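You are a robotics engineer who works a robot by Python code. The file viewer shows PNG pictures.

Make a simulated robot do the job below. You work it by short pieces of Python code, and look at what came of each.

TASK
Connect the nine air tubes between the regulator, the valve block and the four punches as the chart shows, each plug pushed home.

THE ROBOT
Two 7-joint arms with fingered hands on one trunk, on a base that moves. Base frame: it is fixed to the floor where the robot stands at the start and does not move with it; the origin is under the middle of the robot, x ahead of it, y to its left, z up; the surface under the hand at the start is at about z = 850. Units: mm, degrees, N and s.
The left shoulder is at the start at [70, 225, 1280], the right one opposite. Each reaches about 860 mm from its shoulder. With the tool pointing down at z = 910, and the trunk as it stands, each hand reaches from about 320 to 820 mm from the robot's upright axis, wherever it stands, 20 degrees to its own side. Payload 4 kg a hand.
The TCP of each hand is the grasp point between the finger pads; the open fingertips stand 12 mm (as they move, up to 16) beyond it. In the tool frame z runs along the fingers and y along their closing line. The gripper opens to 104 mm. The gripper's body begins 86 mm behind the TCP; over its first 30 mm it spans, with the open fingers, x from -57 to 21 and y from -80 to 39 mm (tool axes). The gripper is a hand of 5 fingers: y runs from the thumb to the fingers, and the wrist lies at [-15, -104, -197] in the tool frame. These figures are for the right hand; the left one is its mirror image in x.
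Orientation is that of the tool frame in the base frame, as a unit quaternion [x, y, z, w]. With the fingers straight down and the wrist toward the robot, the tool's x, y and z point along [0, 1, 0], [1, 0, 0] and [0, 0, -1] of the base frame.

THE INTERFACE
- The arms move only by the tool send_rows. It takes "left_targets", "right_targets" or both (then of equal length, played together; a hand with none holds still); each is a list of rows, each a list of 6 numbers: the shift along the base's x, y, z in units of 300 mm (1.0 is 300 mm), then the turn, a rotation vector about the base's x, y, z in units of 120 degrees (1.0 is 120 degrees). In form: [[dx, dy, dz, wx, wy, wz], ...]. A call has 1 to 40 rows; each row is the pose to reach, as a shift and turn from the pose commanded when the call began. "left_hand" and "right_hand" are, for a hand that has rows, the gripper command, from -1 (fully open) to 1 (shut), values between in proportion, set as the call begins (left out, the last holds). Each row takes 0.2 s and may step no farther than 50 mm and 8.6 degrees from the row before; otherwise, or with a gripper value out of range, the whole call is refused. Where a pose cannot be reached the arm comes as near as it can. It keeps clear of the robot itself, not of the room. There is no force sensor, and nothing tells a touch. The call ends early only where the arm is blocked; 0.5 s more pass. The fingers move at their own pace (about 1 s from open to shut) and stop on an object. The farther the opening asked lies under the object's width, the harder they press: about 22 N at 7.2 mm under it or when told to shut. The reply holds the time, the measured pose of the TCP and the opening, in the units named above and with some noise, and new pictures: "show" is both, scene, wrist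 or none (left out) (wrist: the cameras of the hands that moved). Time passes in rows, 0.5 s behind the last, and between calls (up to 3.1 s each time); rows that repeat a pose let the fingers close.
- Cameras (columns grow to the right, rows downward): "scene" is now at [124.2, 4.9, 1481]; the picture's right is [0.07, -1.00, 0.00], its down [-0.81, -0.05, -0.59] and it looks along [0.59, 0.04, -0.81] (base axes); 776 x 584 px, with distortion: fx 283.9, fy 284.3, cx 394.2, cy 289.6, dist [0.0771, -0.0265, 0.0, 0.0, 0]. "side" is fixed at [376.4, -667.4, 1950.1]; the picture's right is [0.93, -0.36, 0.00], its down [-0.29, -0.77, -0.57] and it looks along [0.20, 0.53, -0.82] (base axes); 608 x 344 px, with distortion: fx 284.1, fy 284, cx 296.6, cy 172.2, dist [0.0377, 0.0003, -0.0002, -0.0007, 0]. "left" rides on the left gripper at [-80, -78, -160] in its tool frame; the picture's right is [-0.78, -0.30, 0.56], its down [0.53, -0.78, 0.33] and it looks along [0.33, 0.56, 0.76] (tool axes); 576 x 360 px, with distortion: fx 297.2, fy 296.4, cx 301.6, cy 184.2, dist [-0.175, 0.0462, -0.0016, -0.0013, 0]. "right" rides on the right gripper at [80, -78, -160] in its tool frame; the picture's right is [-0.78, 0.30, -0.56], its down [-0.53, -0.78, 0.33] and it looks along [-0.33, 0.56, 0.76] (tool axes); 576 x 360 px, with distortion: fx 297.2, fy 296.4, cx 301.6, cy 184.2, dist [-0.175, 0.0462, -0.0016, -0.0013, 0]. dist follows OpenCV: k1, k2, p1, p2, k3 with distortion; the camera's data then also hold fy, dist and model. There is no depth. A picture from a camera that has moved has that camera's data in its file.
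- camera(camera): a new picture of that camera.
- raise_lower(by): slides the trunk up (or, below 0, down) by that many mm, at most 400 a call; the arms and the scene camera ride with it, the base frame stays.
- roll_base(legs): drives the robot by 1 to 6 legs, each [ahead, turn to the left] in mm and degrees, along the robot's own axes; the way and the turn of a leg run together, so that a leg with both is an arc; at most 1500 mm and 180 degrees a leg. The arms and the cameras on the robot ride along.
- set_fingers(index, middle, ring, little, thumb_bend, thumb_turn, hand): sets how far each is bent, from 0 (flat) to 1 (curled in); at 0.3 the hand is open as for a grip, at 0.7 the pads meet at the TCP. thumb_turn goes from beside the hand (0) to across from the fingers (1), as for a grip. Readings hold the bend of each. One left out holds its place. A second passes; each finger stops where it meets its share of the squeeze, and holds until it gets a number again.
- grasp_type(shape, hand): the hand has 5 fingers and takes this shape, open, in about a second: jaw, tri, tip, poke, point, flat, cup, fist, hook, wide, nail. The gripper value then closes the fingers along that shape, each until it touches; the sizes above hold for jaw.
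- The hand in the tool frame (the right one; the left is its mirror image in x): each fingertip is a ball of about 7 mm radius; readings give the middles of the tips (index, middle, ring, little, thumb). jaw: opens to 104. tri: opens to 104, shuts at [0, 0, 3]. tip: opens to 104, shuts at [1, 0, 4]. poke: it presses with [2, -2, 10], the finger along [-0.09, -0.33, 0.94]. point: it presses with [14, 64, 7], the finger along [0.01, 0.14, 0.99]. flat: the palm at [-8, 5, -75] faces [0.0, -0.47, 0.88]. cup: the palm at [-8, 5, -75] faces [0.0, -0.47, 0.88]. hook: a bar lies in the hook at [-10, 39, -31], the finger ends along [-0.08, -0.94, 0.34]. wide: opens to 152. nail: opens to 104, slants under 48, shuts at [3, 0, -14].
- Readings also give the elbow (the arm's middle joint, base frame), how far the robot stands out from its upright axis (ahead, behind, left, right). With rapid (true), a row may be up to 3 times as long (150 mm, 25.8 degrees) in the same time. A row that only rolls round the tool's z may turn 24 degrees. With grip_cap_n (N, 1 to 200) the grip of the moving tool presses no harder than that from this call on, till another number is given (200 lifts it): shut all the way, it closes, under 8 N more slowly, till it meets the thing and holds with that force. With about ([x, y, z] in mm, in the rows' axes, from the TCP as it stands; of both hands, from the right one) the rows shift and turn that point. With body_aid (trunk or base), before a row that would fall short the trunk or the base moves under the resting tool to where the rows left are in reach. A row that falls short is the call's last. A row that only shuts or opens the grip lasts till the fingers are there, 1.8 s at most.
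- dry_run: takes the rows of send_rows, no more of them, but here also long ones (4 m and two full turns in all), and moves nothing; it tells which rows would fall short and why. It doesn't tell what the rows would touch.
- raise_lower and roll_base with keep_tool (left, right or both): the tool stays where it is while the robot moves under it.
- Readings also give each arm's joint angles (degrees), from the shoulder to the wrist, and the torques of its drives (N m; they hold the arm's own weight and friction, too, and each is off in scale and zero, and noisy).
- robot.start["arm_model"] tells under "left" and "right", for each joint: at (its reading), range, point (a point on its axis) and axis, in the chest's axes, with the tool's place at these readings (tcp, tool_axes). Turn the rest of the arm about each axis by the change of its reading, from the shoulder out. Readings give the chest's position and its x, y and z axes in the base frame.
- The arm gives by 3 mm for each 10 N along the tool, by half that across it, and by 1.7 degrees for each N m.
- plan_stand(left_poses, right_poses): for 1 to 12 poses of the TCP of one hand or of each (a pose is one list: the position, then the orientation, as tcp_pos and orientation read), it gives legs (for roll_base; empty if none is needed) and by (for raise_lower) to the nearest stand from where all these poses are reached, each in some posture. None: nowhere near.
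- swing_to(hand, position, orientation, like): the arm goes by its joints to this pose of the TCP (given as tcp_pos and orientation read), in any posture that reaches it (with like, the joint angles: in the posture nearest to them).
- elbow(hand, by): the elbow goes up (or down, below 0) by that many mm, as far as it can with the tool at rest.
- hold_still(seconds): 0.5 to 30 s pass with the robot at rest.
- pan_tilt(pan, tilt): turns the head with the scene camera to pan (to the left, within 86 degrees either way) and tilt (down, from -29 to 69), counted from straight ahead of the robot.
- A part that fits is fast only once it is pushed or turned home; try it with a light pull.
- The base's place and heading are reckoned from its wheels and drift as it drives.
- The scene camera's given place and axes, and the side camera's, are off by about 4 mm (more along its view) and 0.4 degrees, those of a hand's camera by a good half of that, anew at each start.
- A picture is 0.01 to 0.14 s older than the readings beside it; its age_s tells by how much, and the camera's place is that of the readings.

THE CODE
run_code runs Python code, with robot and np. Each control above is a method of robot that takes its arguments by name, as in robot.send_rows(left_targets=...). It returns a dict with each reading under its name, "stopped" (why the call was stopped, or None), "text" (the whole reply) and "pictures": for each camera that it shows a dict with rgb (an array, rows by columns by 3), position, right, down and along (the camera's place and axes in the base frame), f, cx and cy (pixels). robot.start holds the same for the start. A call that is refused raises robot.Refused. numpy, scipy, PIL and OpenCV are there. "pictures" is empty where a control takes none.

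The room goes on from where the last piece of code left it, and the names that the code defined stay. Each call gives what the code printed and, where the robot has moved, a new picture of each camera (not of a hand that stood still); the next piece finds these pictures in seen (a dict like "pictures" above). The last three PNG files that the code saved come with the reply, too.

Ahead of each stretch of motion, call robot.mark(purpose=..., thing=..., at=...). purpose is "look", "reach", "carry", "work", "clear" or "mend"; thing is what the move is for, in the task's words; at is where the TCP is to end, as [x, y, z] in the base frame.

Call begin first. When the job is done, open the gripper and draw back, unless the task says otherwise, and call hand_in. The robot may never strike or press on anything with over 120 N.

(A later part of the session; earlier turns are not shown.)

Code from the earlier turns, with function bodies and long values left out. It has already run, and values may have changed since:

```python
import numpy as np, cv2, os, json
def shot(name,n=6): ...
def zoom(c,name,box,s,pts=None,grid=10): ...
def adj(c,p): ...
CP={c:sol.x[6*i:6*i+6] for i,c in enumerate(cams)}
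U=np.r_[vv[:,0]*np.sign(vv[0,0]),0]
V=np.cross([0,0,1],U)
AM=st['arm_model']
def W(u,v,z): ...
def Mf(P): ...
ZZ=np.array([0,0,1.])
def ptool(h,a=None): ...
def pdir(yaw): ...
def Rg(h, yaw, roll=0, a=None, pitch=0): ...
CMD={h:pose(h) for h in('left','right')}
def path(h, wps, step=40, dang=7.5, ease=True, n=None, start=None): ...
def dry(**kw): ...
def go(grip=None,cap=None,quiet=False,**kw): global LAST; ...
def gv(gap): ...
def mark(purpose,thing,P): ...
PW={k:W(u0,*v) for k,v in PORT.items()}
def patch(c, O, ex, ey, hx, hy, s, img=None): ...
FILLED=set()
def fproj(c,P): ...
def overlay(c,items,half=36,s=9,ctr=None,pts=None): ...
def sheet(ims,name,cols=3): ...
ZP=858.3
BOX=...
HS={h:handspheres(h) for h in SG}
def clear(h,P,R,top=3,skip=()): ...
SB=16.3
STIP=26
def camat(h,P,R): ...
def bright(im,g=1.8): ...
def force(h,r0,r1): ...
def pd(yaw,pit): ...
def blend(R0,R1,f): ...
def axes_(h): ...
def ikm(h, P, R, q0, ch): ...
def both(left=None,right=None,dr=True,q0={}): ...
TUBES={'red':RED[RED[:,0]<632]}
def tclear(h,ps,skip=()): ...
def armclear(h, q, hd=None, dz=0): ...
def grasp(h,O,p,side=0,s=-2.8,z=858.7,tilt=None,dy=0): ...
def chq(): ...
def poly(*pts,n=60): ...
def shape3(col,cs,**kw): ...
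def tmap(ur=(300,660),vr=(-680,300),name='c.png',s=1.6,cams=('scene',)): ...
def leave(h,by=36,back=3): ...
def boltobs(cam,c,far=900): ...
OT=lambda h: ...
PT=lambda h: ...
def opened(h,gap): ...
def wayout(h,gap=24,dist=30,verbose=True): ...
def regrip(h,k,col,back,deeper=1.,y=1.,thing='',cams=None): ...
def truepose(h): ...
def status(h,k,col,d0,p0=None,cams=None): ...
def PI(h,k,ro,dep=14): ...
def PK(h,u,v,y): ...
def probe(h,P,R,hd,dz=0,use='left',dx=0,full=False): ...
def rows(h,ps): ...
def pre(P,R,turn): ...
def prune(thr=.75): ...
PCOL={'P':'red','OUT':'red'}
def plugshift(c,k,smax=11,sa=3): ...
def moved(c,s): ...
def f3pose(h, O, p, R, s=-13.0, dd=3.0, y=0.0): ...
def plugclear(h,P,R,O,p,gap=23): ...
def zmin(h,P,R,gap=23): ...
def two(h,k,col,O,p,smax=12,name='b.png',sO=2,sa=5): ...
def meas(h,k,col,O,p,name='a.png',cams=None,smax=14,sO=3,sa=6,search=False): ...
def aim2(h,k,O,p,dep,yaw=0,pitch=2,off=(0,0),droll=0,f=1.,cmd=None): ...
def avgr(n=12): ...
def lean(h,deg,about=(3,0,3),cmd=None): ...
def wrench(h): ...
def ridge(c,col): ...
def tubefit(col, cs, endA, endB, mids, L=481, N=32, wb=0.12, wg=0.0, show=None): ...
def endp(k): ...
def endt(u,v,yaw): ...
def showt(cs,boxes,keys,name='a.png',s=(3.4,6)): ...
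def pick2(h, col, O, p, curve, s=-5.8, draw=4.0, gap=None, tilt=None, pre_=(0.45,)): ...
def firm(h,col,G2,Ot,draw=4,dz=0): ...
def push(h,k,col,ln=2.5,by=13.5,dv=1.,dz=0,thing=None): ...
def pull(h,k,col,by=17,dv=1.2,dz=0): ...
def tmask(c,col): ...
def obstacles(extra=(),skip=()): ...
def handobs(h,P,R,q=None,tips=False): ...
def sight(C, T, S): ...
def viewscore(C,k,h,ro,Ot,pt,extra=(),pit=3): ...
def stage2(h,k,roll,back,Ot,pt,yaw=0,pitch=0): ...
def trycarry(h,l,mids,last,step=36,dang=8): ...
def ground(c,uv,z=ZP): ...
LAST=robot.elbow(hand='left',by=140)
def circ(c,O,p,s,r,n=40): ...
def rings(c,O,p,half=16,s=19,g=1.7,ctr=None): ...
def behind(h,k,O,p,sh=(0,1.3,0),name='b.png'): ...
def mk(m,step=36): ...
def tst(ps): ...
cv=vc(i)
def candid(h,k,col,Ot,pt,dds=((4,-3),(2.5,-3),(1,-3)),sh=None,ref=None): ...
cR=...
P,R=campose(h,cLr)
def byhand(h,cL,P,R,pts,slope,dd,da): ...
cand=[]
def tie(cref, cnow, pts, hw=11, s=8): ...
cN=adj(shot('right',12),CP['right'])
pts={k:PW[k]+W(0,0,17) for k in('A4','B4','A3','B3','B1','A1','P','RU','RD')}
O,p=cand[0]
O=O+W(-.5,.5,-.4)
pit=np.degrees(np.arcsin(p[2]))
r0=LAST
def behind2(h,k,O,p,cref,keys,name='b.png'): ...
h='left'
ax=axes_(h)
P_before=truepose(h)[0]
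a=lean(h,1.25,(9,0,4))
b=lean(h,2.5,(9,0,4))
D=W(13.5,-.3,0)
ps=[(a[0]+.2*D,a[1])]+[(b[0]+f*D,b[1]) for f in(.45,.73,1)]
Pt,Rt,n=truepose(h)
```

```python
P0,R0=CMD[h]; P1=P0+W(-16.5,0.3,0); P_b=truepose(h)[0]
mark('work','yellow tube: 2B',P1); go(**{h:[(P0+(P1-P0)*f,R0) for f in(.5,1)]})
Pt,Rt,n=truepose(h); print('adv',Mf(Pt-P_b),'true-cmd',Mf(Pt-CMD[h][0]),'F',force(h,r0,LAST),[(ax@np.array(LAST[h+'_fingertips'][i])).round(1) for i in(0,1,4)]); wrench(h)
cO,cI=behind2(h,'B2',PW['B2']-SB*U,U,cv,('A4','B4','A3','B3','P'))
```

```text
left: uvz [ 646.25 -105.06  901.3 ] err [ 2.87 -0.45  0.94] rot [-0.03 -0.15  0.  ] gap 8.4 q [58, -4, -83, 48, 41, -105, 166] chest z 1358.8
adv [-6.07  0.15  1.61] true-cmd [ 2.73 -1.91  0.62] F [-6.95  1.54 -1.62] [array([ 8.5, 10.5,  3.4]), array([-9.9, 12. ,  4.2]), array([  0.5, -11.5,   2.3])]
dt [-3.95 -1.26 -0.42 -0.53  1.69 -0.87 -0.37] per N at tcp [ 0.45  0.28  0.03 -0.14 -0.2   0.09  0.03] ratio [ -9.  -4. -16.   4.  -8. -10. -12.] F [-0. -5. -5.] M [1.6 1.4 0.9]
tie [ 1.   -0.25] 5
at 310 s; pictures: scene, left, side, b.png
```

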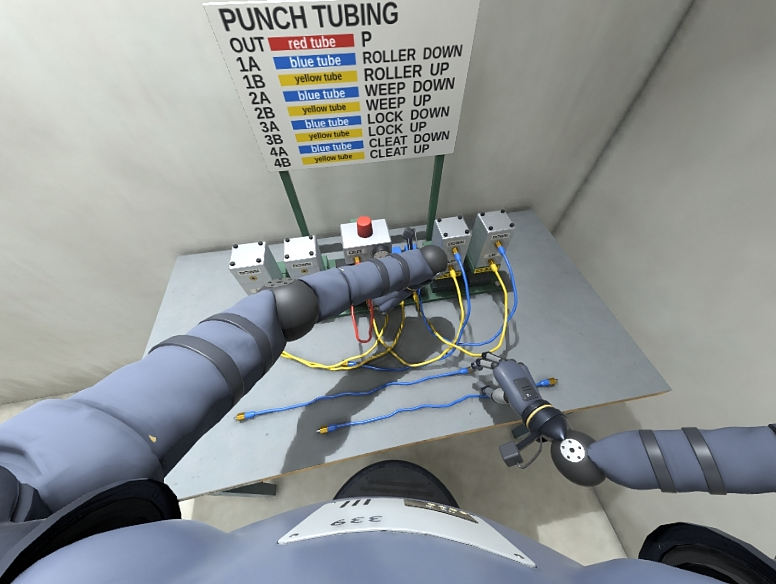

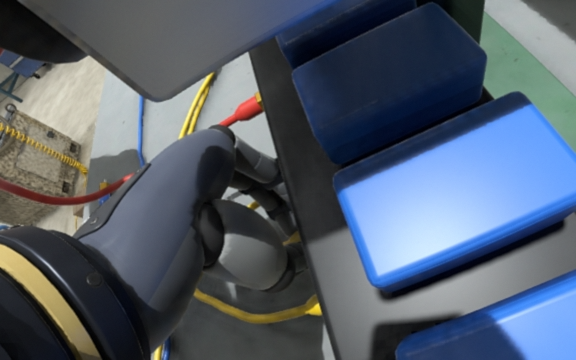

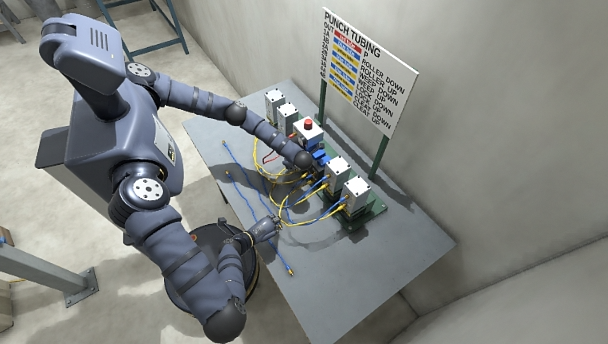

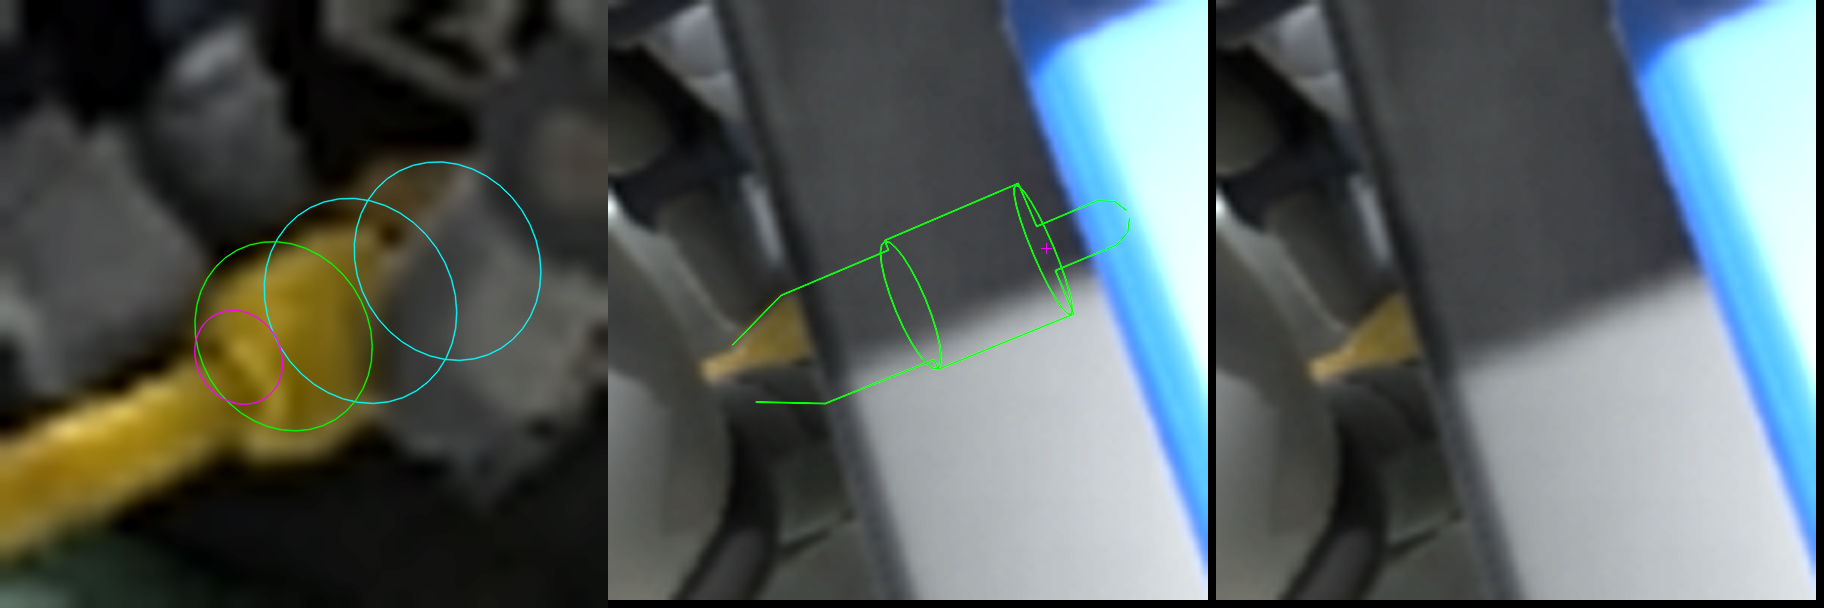

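```python
FILLED.add('B2'); PCOL['B2']='yellow'
```

```text
at 310 s; pictures: none, as the robot has not moved
```

```python
print({k:len(v) for k,v in TUBES.items()}); print(BOX)
l0,w0=wayout(h,gap=20)
print(Mf(w0[0]), Mf(CMD[h][0]))
```

```text
{'red': 1033, 'y3': 70, 'bb': 60, 'y4': 60, 'ba': 60, 'y2': 60}
{'block': (np.float64(668.8219990271606), 770, np.float64(-223.01488837109883), np.float64(3.9851116289011728), 863, 989), 'reg': (np.float64(668.8219990271606), 750, np.float64(-131.01488837109883), np.float64(-25.014888371098827), 1052, 1103), 'gauge': (np.float64(648.8219990271606), np.float64(668.8219990271606), np.float64(-125.01488837109883), np.float64(-89.01488837109883), 1057, 1094), 'knob': (np.float64(693.4219990271606), np.float64(723.4219990271606), np.float64(-92.01488837109883), np.float64(-62.01488837109883), 1103, 1141), 'sol': (np.float64(685.4219990271606), 760, np.float64(-210.01488837109883), np.float64(-48.01488837109883), 989, 1010), 'plate': (np.float64(651.4219990271606), 860, np.float64(-468.01488837109883), np.float64(253.98511162890117), 850, 863), 'W': (np.float64(668.8219990271606), np.float64(740.4219990271606), np.float64(148.02358226763363), np.float64(218.02358226763363), 945, 1096), 'Wdie': (np.float64(679.4219990271606), 760, np.float64(150.02358226763363), np.float64(216.02358226763363), 863, 945), 'L': (np.float64(668.8219990271606), np.float64(740.4219990271606), np.float64(38.03192745884235), np.float64(108.03192745884235), 945, 1096), 'Ldie': (np.float64(679.4219990271606), 760, np.float64(40.03192745884235), np.float64(106.03192745884235), 863, 945), 'R': (np.float64(668.8219990271606), np.float64(740.4219990271606), np.float64(-321.98553090830853), np.float64(-251.98553090830853), 945, 1096), 'Rdie': (np.float64(679.4219990271606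), 760, np.float64(-319.98553090830853), np.float64(-253.98553090830853), 863, 945), 'C': (np.float64(668.8219990271606), np.float64(740.4219990271606), np.float64(-432.14327843839783), np.float64(-362.14327843839783), 945, 1096), 'Cdie': (np.float64(679.4219990271606), 760, np.float64(-430.14327843839783), np.float64(-364.14327843839783), 863, 945)}
way out: clear 1.7 tubes 5 ang -15 roll 0 back 14
[ 626.67 -110.82  929.59] [ 643.38 -104.61  900.36]
at 310 s; pictures: none, as the robot has not moved
```

```python
print({k:Mf(v).round(1) for k,v in PW.items()})
c=tmap((350,760),(-450,400),s=2.0)
```

```text
{'A1': array([668.8, -63. , 950.8]), 'B1': array([668.8, -63. , 898.8]), 'A2': array([ 668.8, -107. ,  950.8]), 'B2': array([ 668.8, -107. ,  898.8]), 'A3': array([ 668.8, -151. ,  950.8]), 'B3': array([ 668.8, -151. ,  898.8]), 'A4': array([ 668.8, -195. ,  950.8]), 'B4': array([ 668.8, -195. ,  898.8]), 'P': array([668.8, -19.1, 940.7]), 'OUT': array([ 668.7,  -49. , 1067.4]), 'WD': array([ 668.7,  183. , 1050.4]), 'WU': array([668.7, 183. , 985.5]), 'LD': array([ 668.7,   73. , 1050.4]), 'LU': array([668.7,  73. , 985.5]), 'RD': array([ 668.7, -287. , 1050.4]), 'RU': array([ 668.7, -287. ,  985.5]), 'CD': array([ 668.7, -397.1, 1050.4]), 'CU': array([ 668.7, -397.1,  985.5])}
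at 310 s; pictures: c.png
```

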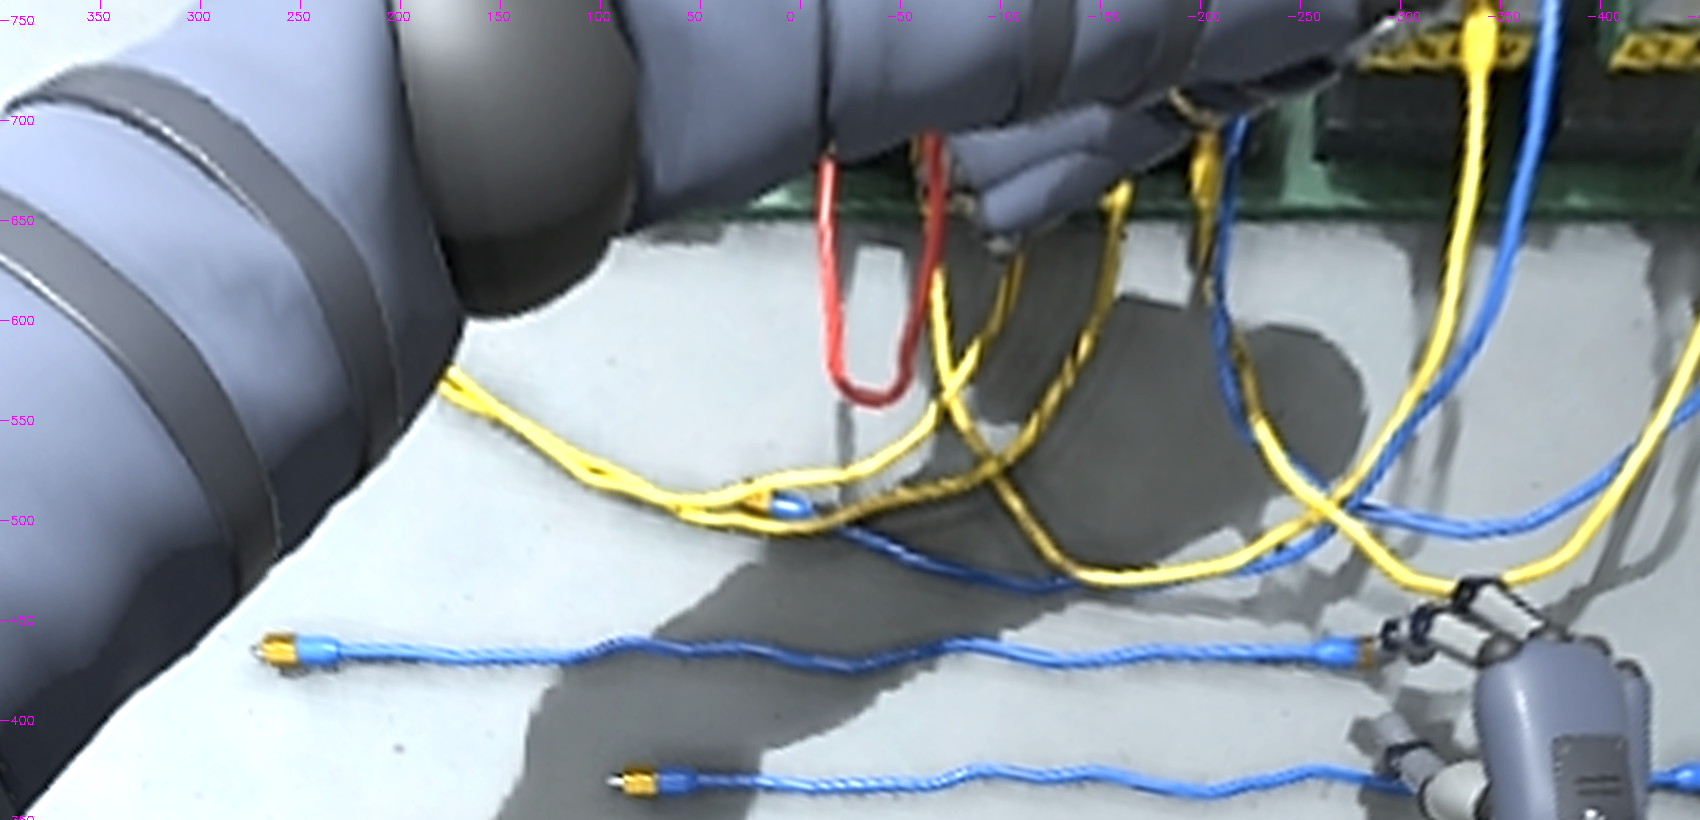

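```python
print(chq(), AM['right']['range'])
ch=chq()
def reachtab(h,yaw,us,vs,q0,ch):
    print(h,'yaw',yaw,'v:',vs)
    for u in us:
        row=[]
        for v in vs:
            P,R=grasp(h,W(u,v,ZP),pdir(yaw),s=-4,z=861); q,e,m=ikm(h,P,R,q0,ch); row.append('%4d/%3d'%((m if e<1.5 else -e),q[3]))
        print(u,' '.join(row))
qr=np.array(LAST['right_joint angles'],float); print(qr)
for yaw in (45,65,90):
    reachtab('right',yaw,(600,550,500,450,400),(50,100,150,200,250,300),[50,0,-60,50,30,-80,100] ,ch)
```

```text
[  92.      0.6  1358.8    -2.13] [[-66.0, 170.0], [-23.0, 147.0], [-147.0, 147.0], [2.0, 144.0], [-164.0, 164.0], [-115.0, 115.0], [-172.0, 172.0]]
[  49.    61.5 -120.8  119.9  -58.   -54.1  134. ]
right yaw 45 v: (50, 100, 150, 200, 250, 300)
600  -21/ 54  -56/ 57  -92/ 59 -129/ 61 -166/ 63 -204/ 64
550   -3/ 59  -39/ 61  -76/ 64 -114/ 65 -152/ 67 -191/ 68
500    2/ 68  -25/ 66  -63/ 67 -101/ 69 -140/ 70 -179/ 70
450    5/ 76  -13/ 69  -51/ 71  -90/ 72 -128/ 72 -167/ 72
400    8/ 83   -2/ 72  -40/ 73  -79/ 74 -118/ 74 -157/ 74
right yaw 65 v: (50, 100, 150, 200, 250, 300)
600    2/ 56  -26/ 55  -62/ 58  -99/ 60 -137/ 62 -175/ 63
550    7/ 68   -8/ 60  -45/ 62  -83/ 64 -122/ 65 -161/ 66
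500   10/ 77    1/ 67  -31/ 67  -70/ 68 -109/ 68 -148/ 69
450   13/ 85    4/ 75  -19/ 70  -58/ 71  -97/ 71 -136/ 71
400   15/ 91    6/ 81   -8/ 73  -47/ 73  -86/ 73 -126/ 73
right yaw 90 v: (50, 100, 150, 200, 250, 300)
600   10/ 64    1/ 54  -30/ 54  -67/ 57 -105/ 59 -144/ 60
550   15/ 75    6/ 66  -11/ 59  -49/ 61  -88/ 63 -128/ 64
500   18/ 85    9/ 76    0/ 66  -34/ 66  -74/ 66 -114/ 67
450   20/ 92   12/ 84    3/ 74  -22/ 69  -61/ 70 -101/ 70
400   23/ 98   14/ 90    6/ 80  -10/ 72  -50/ 72  -90/ 72
at 310 s; pictures: none, as the robot has not moved
```

```python
for hd in (25,35):
    ch=chq().copy(); ch[3]=hd; ch[2]=1330; print('heading',hd)
    for yaw in (45,90):
        reachtab('right',yaw,(650,600,550,500,430),(100,150,200,250,300),[50,0,-60,50,30,-80,100] ,ch)
    for k,ro in (('LU',0),('WU',0),('WD',0),('WU',20),('WD',20),('A1',65),('A2',50)):
        for z in (1330,1400):
            ch[2]=z; P,R=stage2('right',k,ro,-10,np.array([6,0,3.]),np.array(ptool('right'))); q,e,m=ikm('right',P,R,[50,0,-60,50,30,-80,100],ch); print(k,ro,z,q.round(),'e %.0f m %.0f'%(e,m),end=' | ')
        print()
```

```text
heading 25
right yaw 45 v: (100, 150, 200, 250, 300)
650   16/ 59    5/ 44  -19/ 36  -56/ 39  -93/ 41
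600   13/ 70    9/ 56   -8/ 43  -45/ 45  -84/ 47
550    9/ 78   10/ 65    0/ 50  -39/ 52  -78/ 53
500    3/ 84    5/ 72    0/ 57  -38/ 58  -77/ 59
430    4/ 90    2/ 79   -2/ 66  -41/ 66  -81/ 66
right yaw 90 v: (100, 150, 200, 250, 300)
650   32/ 78   24/ 69   14/ 57    3/ 40  -29/ 36
600   34/ 87   25/ 78   16/ 67    6/ 53  -17/ 43
550   32/ 95   25/ 86   17/ 75    8/ 63  -10/ 51
500   26/101   25/ 92   17/ 82    8/ 69   -8/ 57
430   19/106   18/ 98   15/ 88    6/ 76  -12/ 66
LU 0 1330 [  78.   -6. -100.   53.   69. -110.  164.] e 0 m 5 | LU 0 1400 [  48.  -18.  -40.   43.  -10. -115.  138.] e 0 m 0 | 
WU 0 1330 [  74.  -19.  -90.   38.   58. -109.  159.] e 42 m 0 | WU 0 1400 [  67.  -19.  -90.   35.   52. -103.  159.] e 54 m 0 | 
WD 0 1330 [  81.  -19.  -90.   39.   64. -114.  159.] e 35 m 0 | WD 0 1400 [  73.  -19.  -90.   37.   58. -109.  159.] e 43 m 0 | 
WU 20 1330 [  66.  -15.  -68.   43.   42. -105.  157.] e 0 m 4 | WU 20 1400 [ 63. -19. -72.  31.  42. -94. 154.] e 0 m 0 | 
WD 20 1330 [  75.  -13.  -73.   49.   55. -109.  161.] e 0 m 6 | WD 20 1400 [  67.  -15.  -70.   43.   45. -103.  157.] e 0 m 4 | 
A1 65 1330 [ 19.  28. -18.  97.  54. -86. 129.] e 0 m 29 | A1 65 1400 [ 17.  29. -23.  88.  54. -75. 124.] e 0 m 40 | 
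A2 50 1330 [ 22.  31. -21. 100.  46. -97. 133.] e 0 m 18 | A2 50 1400 [ 20.  31. -26.  92.  44. -85. 130.] e 0 m 30 | 
heading 35
right yaw 45 v: (100, 150, 200, 250, 300)
650   14/ 72   16/ 60    9/ 43  -13/ 26  -48/ 29
600   11/ 80   12/ 69   12/ 55   -1/ 34  -39/ 36
550   10/ 87   11/ 76   10/ 63    1/ 45  -34/ 44
500    4/ 92    4/ 81    6/ 69    1/ 52  -33/ 50
430    0/ 97    0/ 86    1/ 74   -2/ 60  -41/ 60
right yaw 90 v: (100, 150, 200, 250, 300)
650   41/ 88   36/ 80   28/ 70   18/ 57    7/ 38
600   35/ 96   34/ 88   28/ 78   19/ 66    9/ 51
550   28/102   28/ 94   27/ 85   19/ 74   10/ 59
500   22/107   22/ 99   23/ 90   17/ 79    9/ 65
430   14/112   14/104   15/ 94   15/ 84    6/ 71
LU 0 1330 [  75.   11.  -93.   68.   68. -115.  172.] e 2 m 0 | LU 0 1400 [  35.  -19.  -10.   60.  -44. -115.  122.] e 5 m 0 | 
WU 0 1330 [  73.  -17.  -85.   27.   54. -112.  156.] e 0 m 2 | WU 0 1400 [  68.  -19.  -90.   20.   55. -103.  156.] e 11 m 0 | 
WD 0 1330 [  86.  -13. -104.   37.   82. -113.  162.] e 0 m 2 | WD 0 1400 [  73.  -17.  -86.   26.   54. -111.  156.] e 0 m 2 | 
WU 20 1330 [  46.  -19.  -18.   59.  -17. -115.  135.] e 13 m 0 | WU 20 1400 [  51.   -5.  -49.   53.   21. -107.  155.] e 0 m 8 | 
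WD 20 1330 [  75.    5.  -75.   65.   62. -112.  171.] e 0 m 1 | WD 20 1400 [  45.  -19.  -18.   59.  -17. -115.  135.] e 9 m 0 | 
A1 65 1330 [  5.  33.  -3. 105.  55. -86. 130.] e 0 m 29 | A1 65 1400 [  5.  37. -12.  96.  58. -72. 127.] e 0 m 43 | 
A2 50 1330 [  8.  37.  -5. 108.  47. -97. 133.] e 0 m 18 | A2 50 1400 [  5.  34.  -7. 100.  42. -88. 128.] e 0 m 27 |
at 310 s; pictures: none, as the robot has not moved
```

```python
print(LAST['text'][-1500:])
print(np.degrees(np.arctan2(U[1],U[0])), Mf(np.array([92,0,0.])))
cs=adj(shot('scene',8),CP['scene']); cd=adj(shot('side',8),CP['side'])
sheet([bright(zoom(cs,None,(100,380,640,584),3,grid=0),1.5)],'a.png'); sheet([bright(zoom(cd,None,(0,0,400,344),3,grid=0),1.3)],'b.png')
```

```text
clock: 310.0
left_tcp_pos: [653.5, 40.2, 901.3]
left_orientation: [-0.146, 0.984, -0.015, 0.1]
left_finger_gap: 8.4
left_shape: tri
left_bend: [0.67, 0.68, 1.0, 1.0, 0.66, 1.0]
left_fingertips: [[-8.1, 10.5, 4.3], [10.3, 12.0, 3.1], [25.0, -5.0, -64.7], [37.1, -4.6, -70.6], [-0.3, -11.5, 2.3]]
left_joint angles: [58.1, -3.8, -83.3, 47.5, 41.2, -104.7, 166.2]
left_joint torques: [12.46, -4.07, 1.81, 3.14, 1.01, -1.34, -0.2]
left_elbow: [444.8, 169.5, 1186.1]
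right_tcp_pos: [453.3, -183.5, 914.6]
right_orientation: [0.594, 0.761, 0.256, 0.049]
right_finger_gap: 21.5
right_shape: tri
right_bend: [0.62, 0.62, 0.95, 0.96, 0.61, 1.0]
right_fingertips: [[9.1, 16.3, 3.6], [-8.9, 17.5, 4.6], [-24.7, -7.1, -55.4], [-35.7, -7.9, -62.1], [0.0, -18.6, 2.8]]
right_joint angles: [49.0, 61.5, -120.8, 119.9, -58.0, -54.1, 134.0]
right_joint torques: [6.36, 3.02, 2.18, 4.34, -0.66, -0.42, 0.17]
right_elbow: [265.5, -512.3, 1235.8]
left joints allow a turn about the tool's z of: [360.0, -20.0]
trunk travel left (down, up): [-854.0, 86.0]
robot x, y, heading: [92.2, -0.8, -2.2]
stands out: [595.0, 270.0, 308.0, 583.0]
chest position: [92.0, 0.6, 1358.8]
chest axes: [[0.9993, -0.0372, -0.0008], [0.0372, 0.9993, 0.0002], [0.0008, -0.0003, 1.0]]
head pan, tilt: [3.8, 53.8]
12.75377474212175 [ 89.73 -20.31   0.  ]
at 310 s; pictures: a.png, b.png
```

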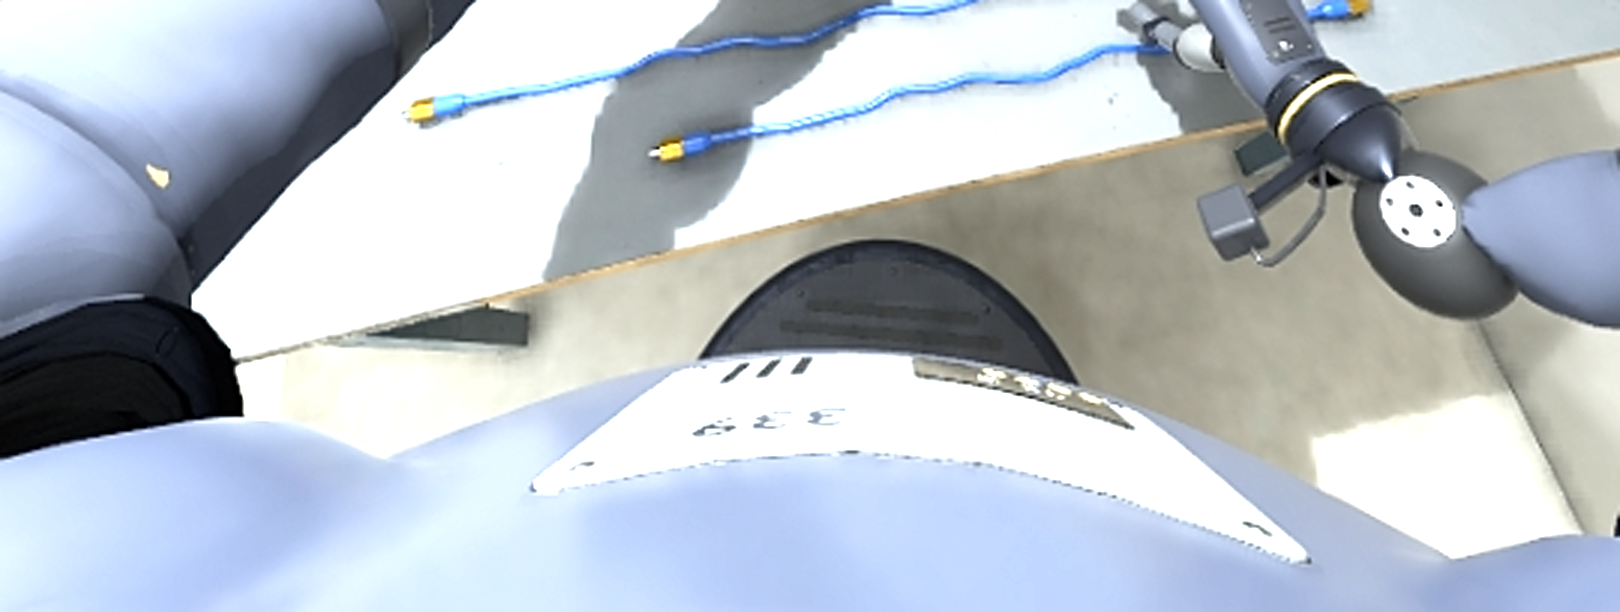

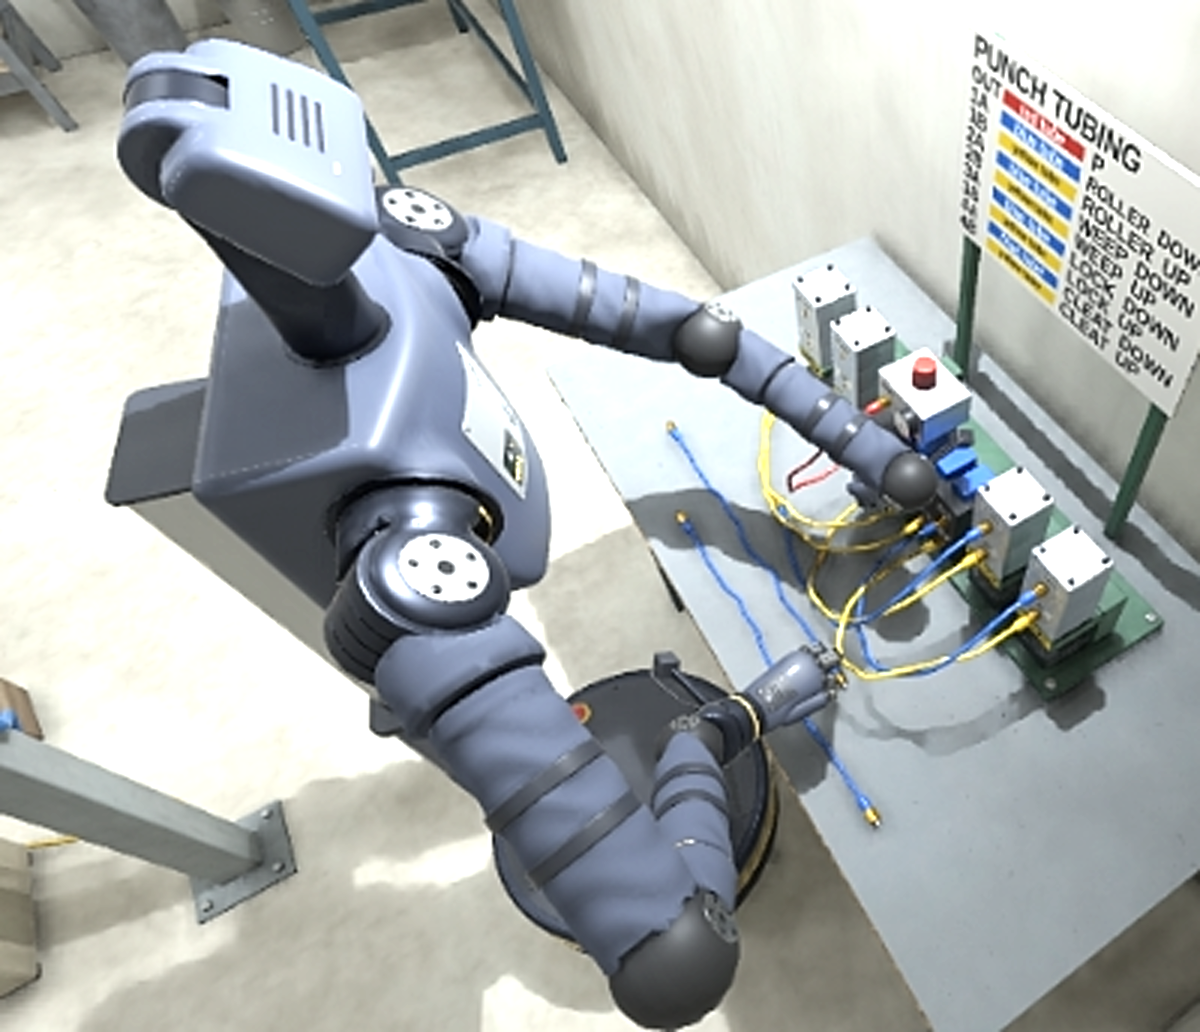

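```python
for nm,c,uv in (('leg L',cs,[(276,484),(276,495)]),('leg R',cs,[(511,430),(515,438)]),('leg L side',cd,[(227,203)]),('post',cd,[(93,267),(99,290),(66,307)]),('rack',cd,[(130,60),(187,53)]),('stool',cd,[(25,43)])):
    print(nm,[Mf(x).round() for x in ground(c,uv,0)])
print('table corners',[Mf(x).round() for x in ground(cd,[(183,124),(290,79)],851.5)])
a0=np.degrees(np.arctan2(U[1],U[0]))
OtR=np.array([6,0,3.]); ptR=np.array(ptool('right'))
POS={'y2':grasp('right',W(625,240,ZP),pdir(48),s=-4,z=861),'y1':grasp('right',W(700,310,ZP),pdir(28),s=-4,z=861),'Bc':grasp('right',W(437,252,ZP),pdir(90),s=-4,z=861),'Bd':grasp('right',W(370,72,ZP),pdir(90),s=-4,z=861),'Bb':grasp('right',W(511,14,ZP),pdir(75),s=-4,z=861)}
for k,ro in (('LU',5),('WU',5),('LD',5),('WD',5),('A1',65)): POS[k]=stage2('right',k,ro,-10,OtR,ptR)
def standscore(u,v,hd,z=1359):
    ch=np.r_[W(u,v,z),hd+a0]; out={}
    for k,(P,R) in POS.items():
        q,e,m=ikm('right',P,R,[50,10,-60,60,30,-90,140],ch); out[k]=int(m if e<1.5 else -e)
    return out
for u in (90,):
  for v in (180,260,340):
    for hd in (-5,5,15,25):
        s=standscore(u,v,hd); print(u,v,hd,min(s.values()),s)
```

```text
leg L [array([385., 450.,   0.]), array([345., 447.,   0.])]
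leg R [array([ 381., -664.,    0.]), array([ 346., -668.,    0.])]
leg L side [array([366., 453.,   0.])]
post [array([-576.,  502.,    0.]), array([-575.,  328.,    0.]), array([-757.,  336.,    0.])]
rack [array([ 265., 2708.,    0.]), array([ 848., 2505.,    0.])]
stool [array([-630., 3632.,    0.])]
table corners [array([317., 495., 852.]), array([995., 503., 852.])]
90 180 -5 -85 {'y2': 6, 'y1': -85, 'Bc': 27, 'Bd': 20, 'Bb': 34, 'LU': 12, 'WU': 6, 'LD': 9, 'WD': 8, 'A1': 31}
90 180 5 -42 {'y2': 19, 'y1': -42, 'Bc': 27, 'Bd': 17, 'Bb': 28, 'LU': 8, 'WU': 7, 'LD': 8, 'WD': 6, 'A1': 34}
90 180 15 -4 {'y2': 19, 'y1': -4, 'Bc': 23, 'Bd': 15, 'Bb': 24, 'LU': 5, 'WU': 3, 'LD': 3, 'WD': 0, 'A1': 29}
90 180 25 -15 {'y2': 17, 'y1': 20, 'Bc': 19, 'Bd': 13, 'Bb': 20, 'LU': 3, 'WU': -2, 'LD': 0, 'WD': -15, 'A1': 23}
90 260 -5 -36 {'y2': 21, 'y1': -36, 'Bc': 34, 'Bd': 18, 'Bb': 33, 'LU': 12, 'WU': 11, 'LD': 12, 'WD': 8, 'A1': 29}
90 260 5 2 {'y2': 24, 'y1': 2, 'Bc': 29, 'Bd': 15, 'Bb': 28, 'LU': 11, 'WU': 8, 'LD': 10, 'WD': 7, 'A1': 30}
90 260 15 1 {'y2': 21, 'y1': 21, 'Bc': 24, 'Bd': 14, 'Bb': 24, 'LU': 9, 'WU': 5, 'LD': 8, 'WD': 1, 'A1': 25}
90 260 25 -2 {'y2': 19, 'y1': 17, 'Bc': 20, 'Bd': 14, 'Bb': 22, 'LU': 8, 'WU': 1, 'LD': 6, 'WD': -2, 'A1': 19}
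90 340 -5 3 {'y2': 31, 'y1': 3, 'Bc': 27, 'Bd': 20, 'Bb': 36, 'LU': 13, 'WU': 12, 'LD': 12, 'WD': 12, 'A1': 27}
90 340 5 9 {'y2': 27, 'y1': 20, 'Bc': 23, 'Bd': 18, 'Bb': 32, 'LU': 12, 'WU': 10, 'LD': 12, 'WD': 9, 'A1': 27}
90 340 15 7 {'y2': 25, 'y1': 20, 'Bc': 19, 'Bd': 18, 'Bb': 29, 'LU': 12, 'WU': 7, 'LD': 10, 'WD': 7, 'A1': 23}
90 340 25 4 {'y2': 25, 'y1': 17, 'Bc': 16, 'Bd': 19, 'Bb': 20, 'LU': 15, 'WU': 6, 'LD': 10, 'WD': 4, 'A1': 17}
at 310 s; pictures: none, as the robot has not moved
```

```python
h='left'
TUBES['y1']=poly(np.array([631,-107,899.]),np.array([590,-103,892.]),np.array([550,-80,878.]),np.array([520,-30,866.]),np.array([513,30,860.]),np.array([525,100,856.]),np.array([570,180,855.]),np.array([680,300,856.]),n=60)
keepH=HS[h]; HS[h]=opened(h,20)
wps=[w0,(W(570,-132,930),Rg(h,-5,0,pitch=8)),(W(500,-135,922),Rg(h,-22,-3,pitch=10)),(W(432,-75,925),Rg(h,-48,-8,pitch=10)),(W(420,30,935),Rg(h,-70,-15,pitch=8)),(W(440,140,945),Rg(h,-85,-22,pitch=8))]
pl=l0+path(h,wps,start=l0[-1])
print(len(pl),tclear(h,pl[1:]),[clear(h,*q,top=1)[0][0] for q in pl])
qs=both(left=pl); print([armclear(h,q) for q in qs['left'][::3]])
HS[h]=keepH
c=camat(h,*pl[-1]); print(Mf(c['position']),fproj(c,np.array([PW['B2'],W(511,14,ZP),W(625,240,ZP),W(700,310,ZP)])))
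```

```text
17 {'red': (7, 0), 'y3': (25, 0), 'bb': (52, 5), 'y4': (40, 3), 'ba': (24, 2), 'y2': (22, 0), 'y1': (14, 0)} [0.1, 5.0, 20.0, 48.5, 76.0, 101.9, 124.3, 144.7, 161.4, 172.0, 177.8, 181.9, 185.4, 190.9, 201.6, 203.2, 200.4]
left 17 margin -31 end q [  25   65 -106  135  -48  -89  131] clear (0.1, 'plugB1', 23)
arms apart 76 at 5
['left hand would fall short: row 4, 5, 6, 7, 8, 9, 10, 11, 12, 13, 14, 15 (row 4: joint 6, 7 at its end (1 is at the shoulder); short by 13.0 mm and 2.0 degrees; another posture of the arm reaches the last pose; with body_aid the robot looks for a place from which the rows are in reach)']
[((12, 'block'), (7, 'red'), 887), ((44, 'R'), (20, 'ba'), 912), ((136, 'plate'), (28, 'y2'), 898), ((157, 'W'), (34, 'red'), 900), ((155, 'W'), (72, 'red'), 912), ((203, 'W'), (108, 'y2'), 925)]
[ 309.95   83.5  1080.13] [[492.53  61.45]
 [464.05 195.98]
 [263.87 199.35]
 [231.02 184.19]]
at 310 s; pictures: scene, side
```

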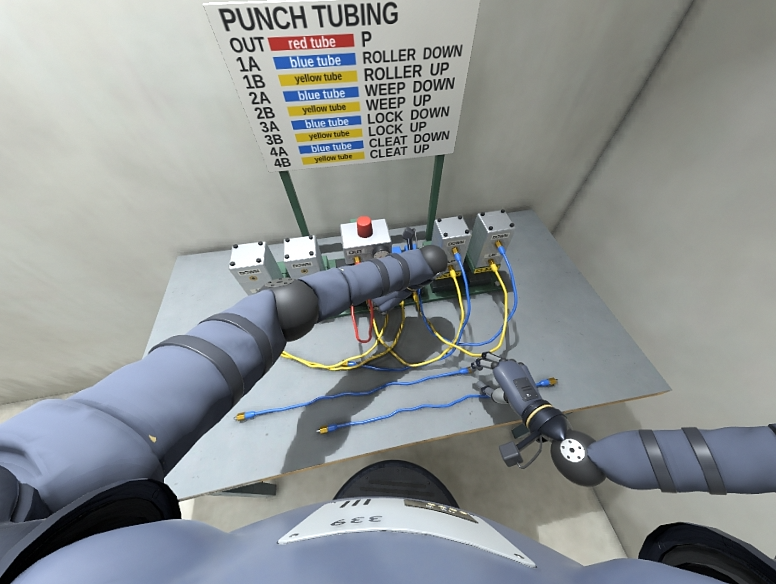

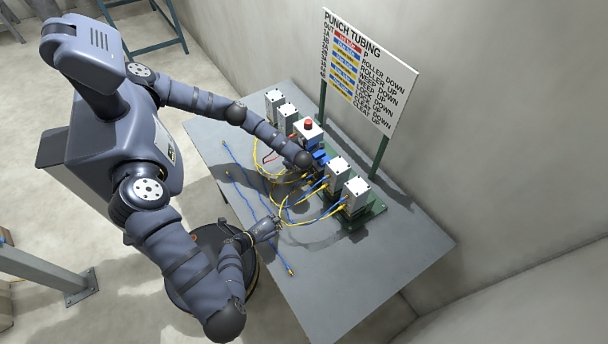

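```python
import itertools
HS[h]=opened(h,19); chn=chq(); q0=np.array(LAST['left_joint angles'])
def bestat(u,v,zs,yaws,rolls,pits,q0,top=4):
    res=[]
    for z,y,ro,pi in itertools.product(zs,yaws,rolls,pits):
        P=W(u,v,z); R=Rg(h,y,ro,pitch=pi); t=min(x[0] for x in tclear(h,[(P,R)]).values()); c=clear(h,P,R,top=1)[0][0]
        if min(t,c)<5: continue
        q,e,m=ikm(h,P,R,q0,chn); res.append((round(min(m if e<1.5 else -e,15)+.4*min(t,c,20),1),round(m if e<1.5 else -e),t,c,z,y,ro,pi,q.round().astype(int).tolist()))
    res.sort(reverse=True); [print(u,v,r) for r in res[:top]]
bestat(600,-122,(920,930),(0,-8),(0,8),(3,10,16),q0)
bestat(565,-135,(915,930),(0,-10,-20),(0,8),(8,16,22),q0)
bestat(500,-135,(910,925),(-15,-30,-45),(0,8),(8,16,22),q0)
bestat(432,-75,(910,925),(-35,-50,-65),(-8,8),(8,18),q0)
HS[h]=keepH
```

```text
600 -122 (np.float64(13.0), 5, 22, 21.5, 930, -8, 8, 3, [56, 4, -82, 71, 40, -110, 165])
600 -122 (np.float64(11.9), 4, 24, 23.0, 930, -8, 0, 3, [61, -2, -91, 63, 47, -111, 167])
600 -122 (np.float64(10.6), 6, 12, 16.0, 920, -8, 8, 3, [55, 3, -81, 70, 38, -109, 164])
600 -122 (np.float64(10.0), 4, 14, 17.0, 920, -8, 0, 3, [59, -2, -90, 61, 44, -111, 166])
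565 -135 (np.float64(13.0), 6, 18, 46.7, 915, -20, 8, 8, [50, 5, -84, 81, 28, -109, 162])
565 -135 (np.float64(12.3), 4, 22, 50.3, 930, -20, 8, 8, [52, 6, -84, 83, 31, -111, 163])
565 -135 (np.float64(12.0), 6, 16, 46.5, 915, -20, 8, 22, [35, 5, -73, 88, -2, -109, 157])
565 -135 (np.float64(11.3), 5, 17, 46.7, 915, -20, 8, 16, [41, 5, -77, 85, 11, -110, 159])
500 -135 (np.float64(21.3), 14, 19, 102.3, 910, -45, 8, 22, [42, 15, -93, 104, 4, -101, 156])
500 -135 (np.float64(20.0), 12, 19, 101.4, 910, -45, 8, 16, [47, 13, -95, 102, 15, -103, 157])
500 -135 (np.float64(19.7), 13, 18, 99.4, 910, -45, 8, 8, [55, 10, -99, 99, 29, -102, 157])
500 -135 (np.float64(17.3), 12, 14, 105.3, 925, -45, 8, 22, [44, 15, -93, 106, 6, -103, 157])
432 -75 (23.0, 20, 36, 158.8, 910, -65, 8, 18, [46, 28, -106, 122, 2, -95, 151])
432 -75 (23.0, 18, 36, 159.0, 925, -65, 8, 18, [48, 28, -107, 124, 4, -97, 151])
432 -75 (23.0, 16, 30, 157.4, 910, -65, 8, 8, [56, 21, -111, 119, 19, -99, 153])
432 -75 (np.float64(22.4), 14, 30, 157.7, 925, -65, 8, 8, [57, 21, -110, 121, 21, -101, 153])
at 310 s; pictures: none, as the robot has not moved
```

```python
HS[h]=opened(h,19)
wps=[(W(627,-111,926),blend(w0[1],Rg(h,-5,5,pitch=3),.6)),(W(590,-126,922),Rg(h,-16,7,pitch=4)),(W(545,-138,916),Rg(h,-32,7,pitch=7)),(W(495,-130,914),Rg(h,-50,6,pitch=10)),(W(440,-70,920),Rg(h,-68,0,pitch=10)),(W(425,30,932),Rg(h,-80,-12,pitch=8)),(W(440,140,945),Rg(h,-88,-22,pitch=8))]
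l0=[(CMD[h][0]+W(0,-.8,.5),CMD[h][1])]
pl=l0+path(h,wps,start=l0[-1])
print(len(pl),tclear(h,pl[1:]),[clear(h,*q,top=1)[0][:2] for q in pl[:4]])
qs=both(left=pl); print([armclear(h,q) for q in qs['left'][::3]])
HS[h]=keepH
```

```text
18 {'red': (7, 0), 'y3': (26, 0), 'bb': (44, 8), 'y4': (40, 4), 'ba': (29, 3), 'y2': (17, 5), 'y1': (14, 0)} [(0.5, 'plugB2'), (4.5, 'plugB2'), (9.7, 'plugB2'), (18.6, 'plugB2')]
left 18 margin 4 end q [  37   65 -121  135  -47  -90  135] clear (0.5, 'plugB2', 30)
arms apart 120 at 8
['every row is in reach']
[((12, 'block'), (8, 'red'), 887), ((44, 'R'), (15, 'y1'), 908), ((99, 'block'), (14, 'red'), 900), ((154, 'W'), (17, 'red'), 900), ((155, 'W'), (49, 'red'), 912), ((206, 'L'), (100, 'y2'), 922)]
at 310 s; pictures: scene, side
```

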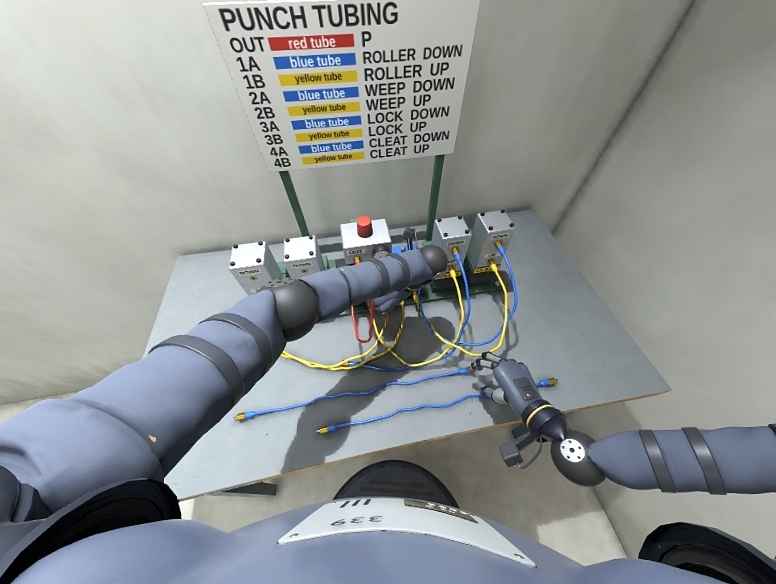

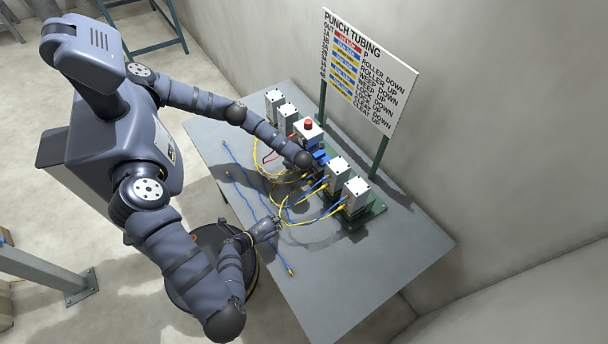

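```python
mark('clear','yellow tube: 2B',pl[-1][0]); go(left=l0,grip=gv(19),quiet=True); go(left=pl[1:])
cL=adj(shot('left',8),CP['left']); cs=tmap((350,760),(-450,400),s=2.0)
cR=adj(shot('right',10),CP['right']); t=np.array(tie(cv,cR,[PW[q]+17*ZZ for q in('A4','B4','A3','B3','P')])); sh=np.median(t[t[:,2]>.85][:,:2],0); cI=moved(cR,W(0,*sh))
sheet([rings(cI,PW[k]-SB*U,U) for k in('B1','B2','B3')],'b.png',3)
```

```text
left: uvz [438.75 143.27 945.5 ] err [-1.25  3.27  0.5 ] rot [ 0.22 -0.   -0.18] gap 19.2 q [40, 65, -124, 135, -47, -90, 136] chest z 1357.7
at 315 s; pictures: scene, left, side, c.png, b.png
```

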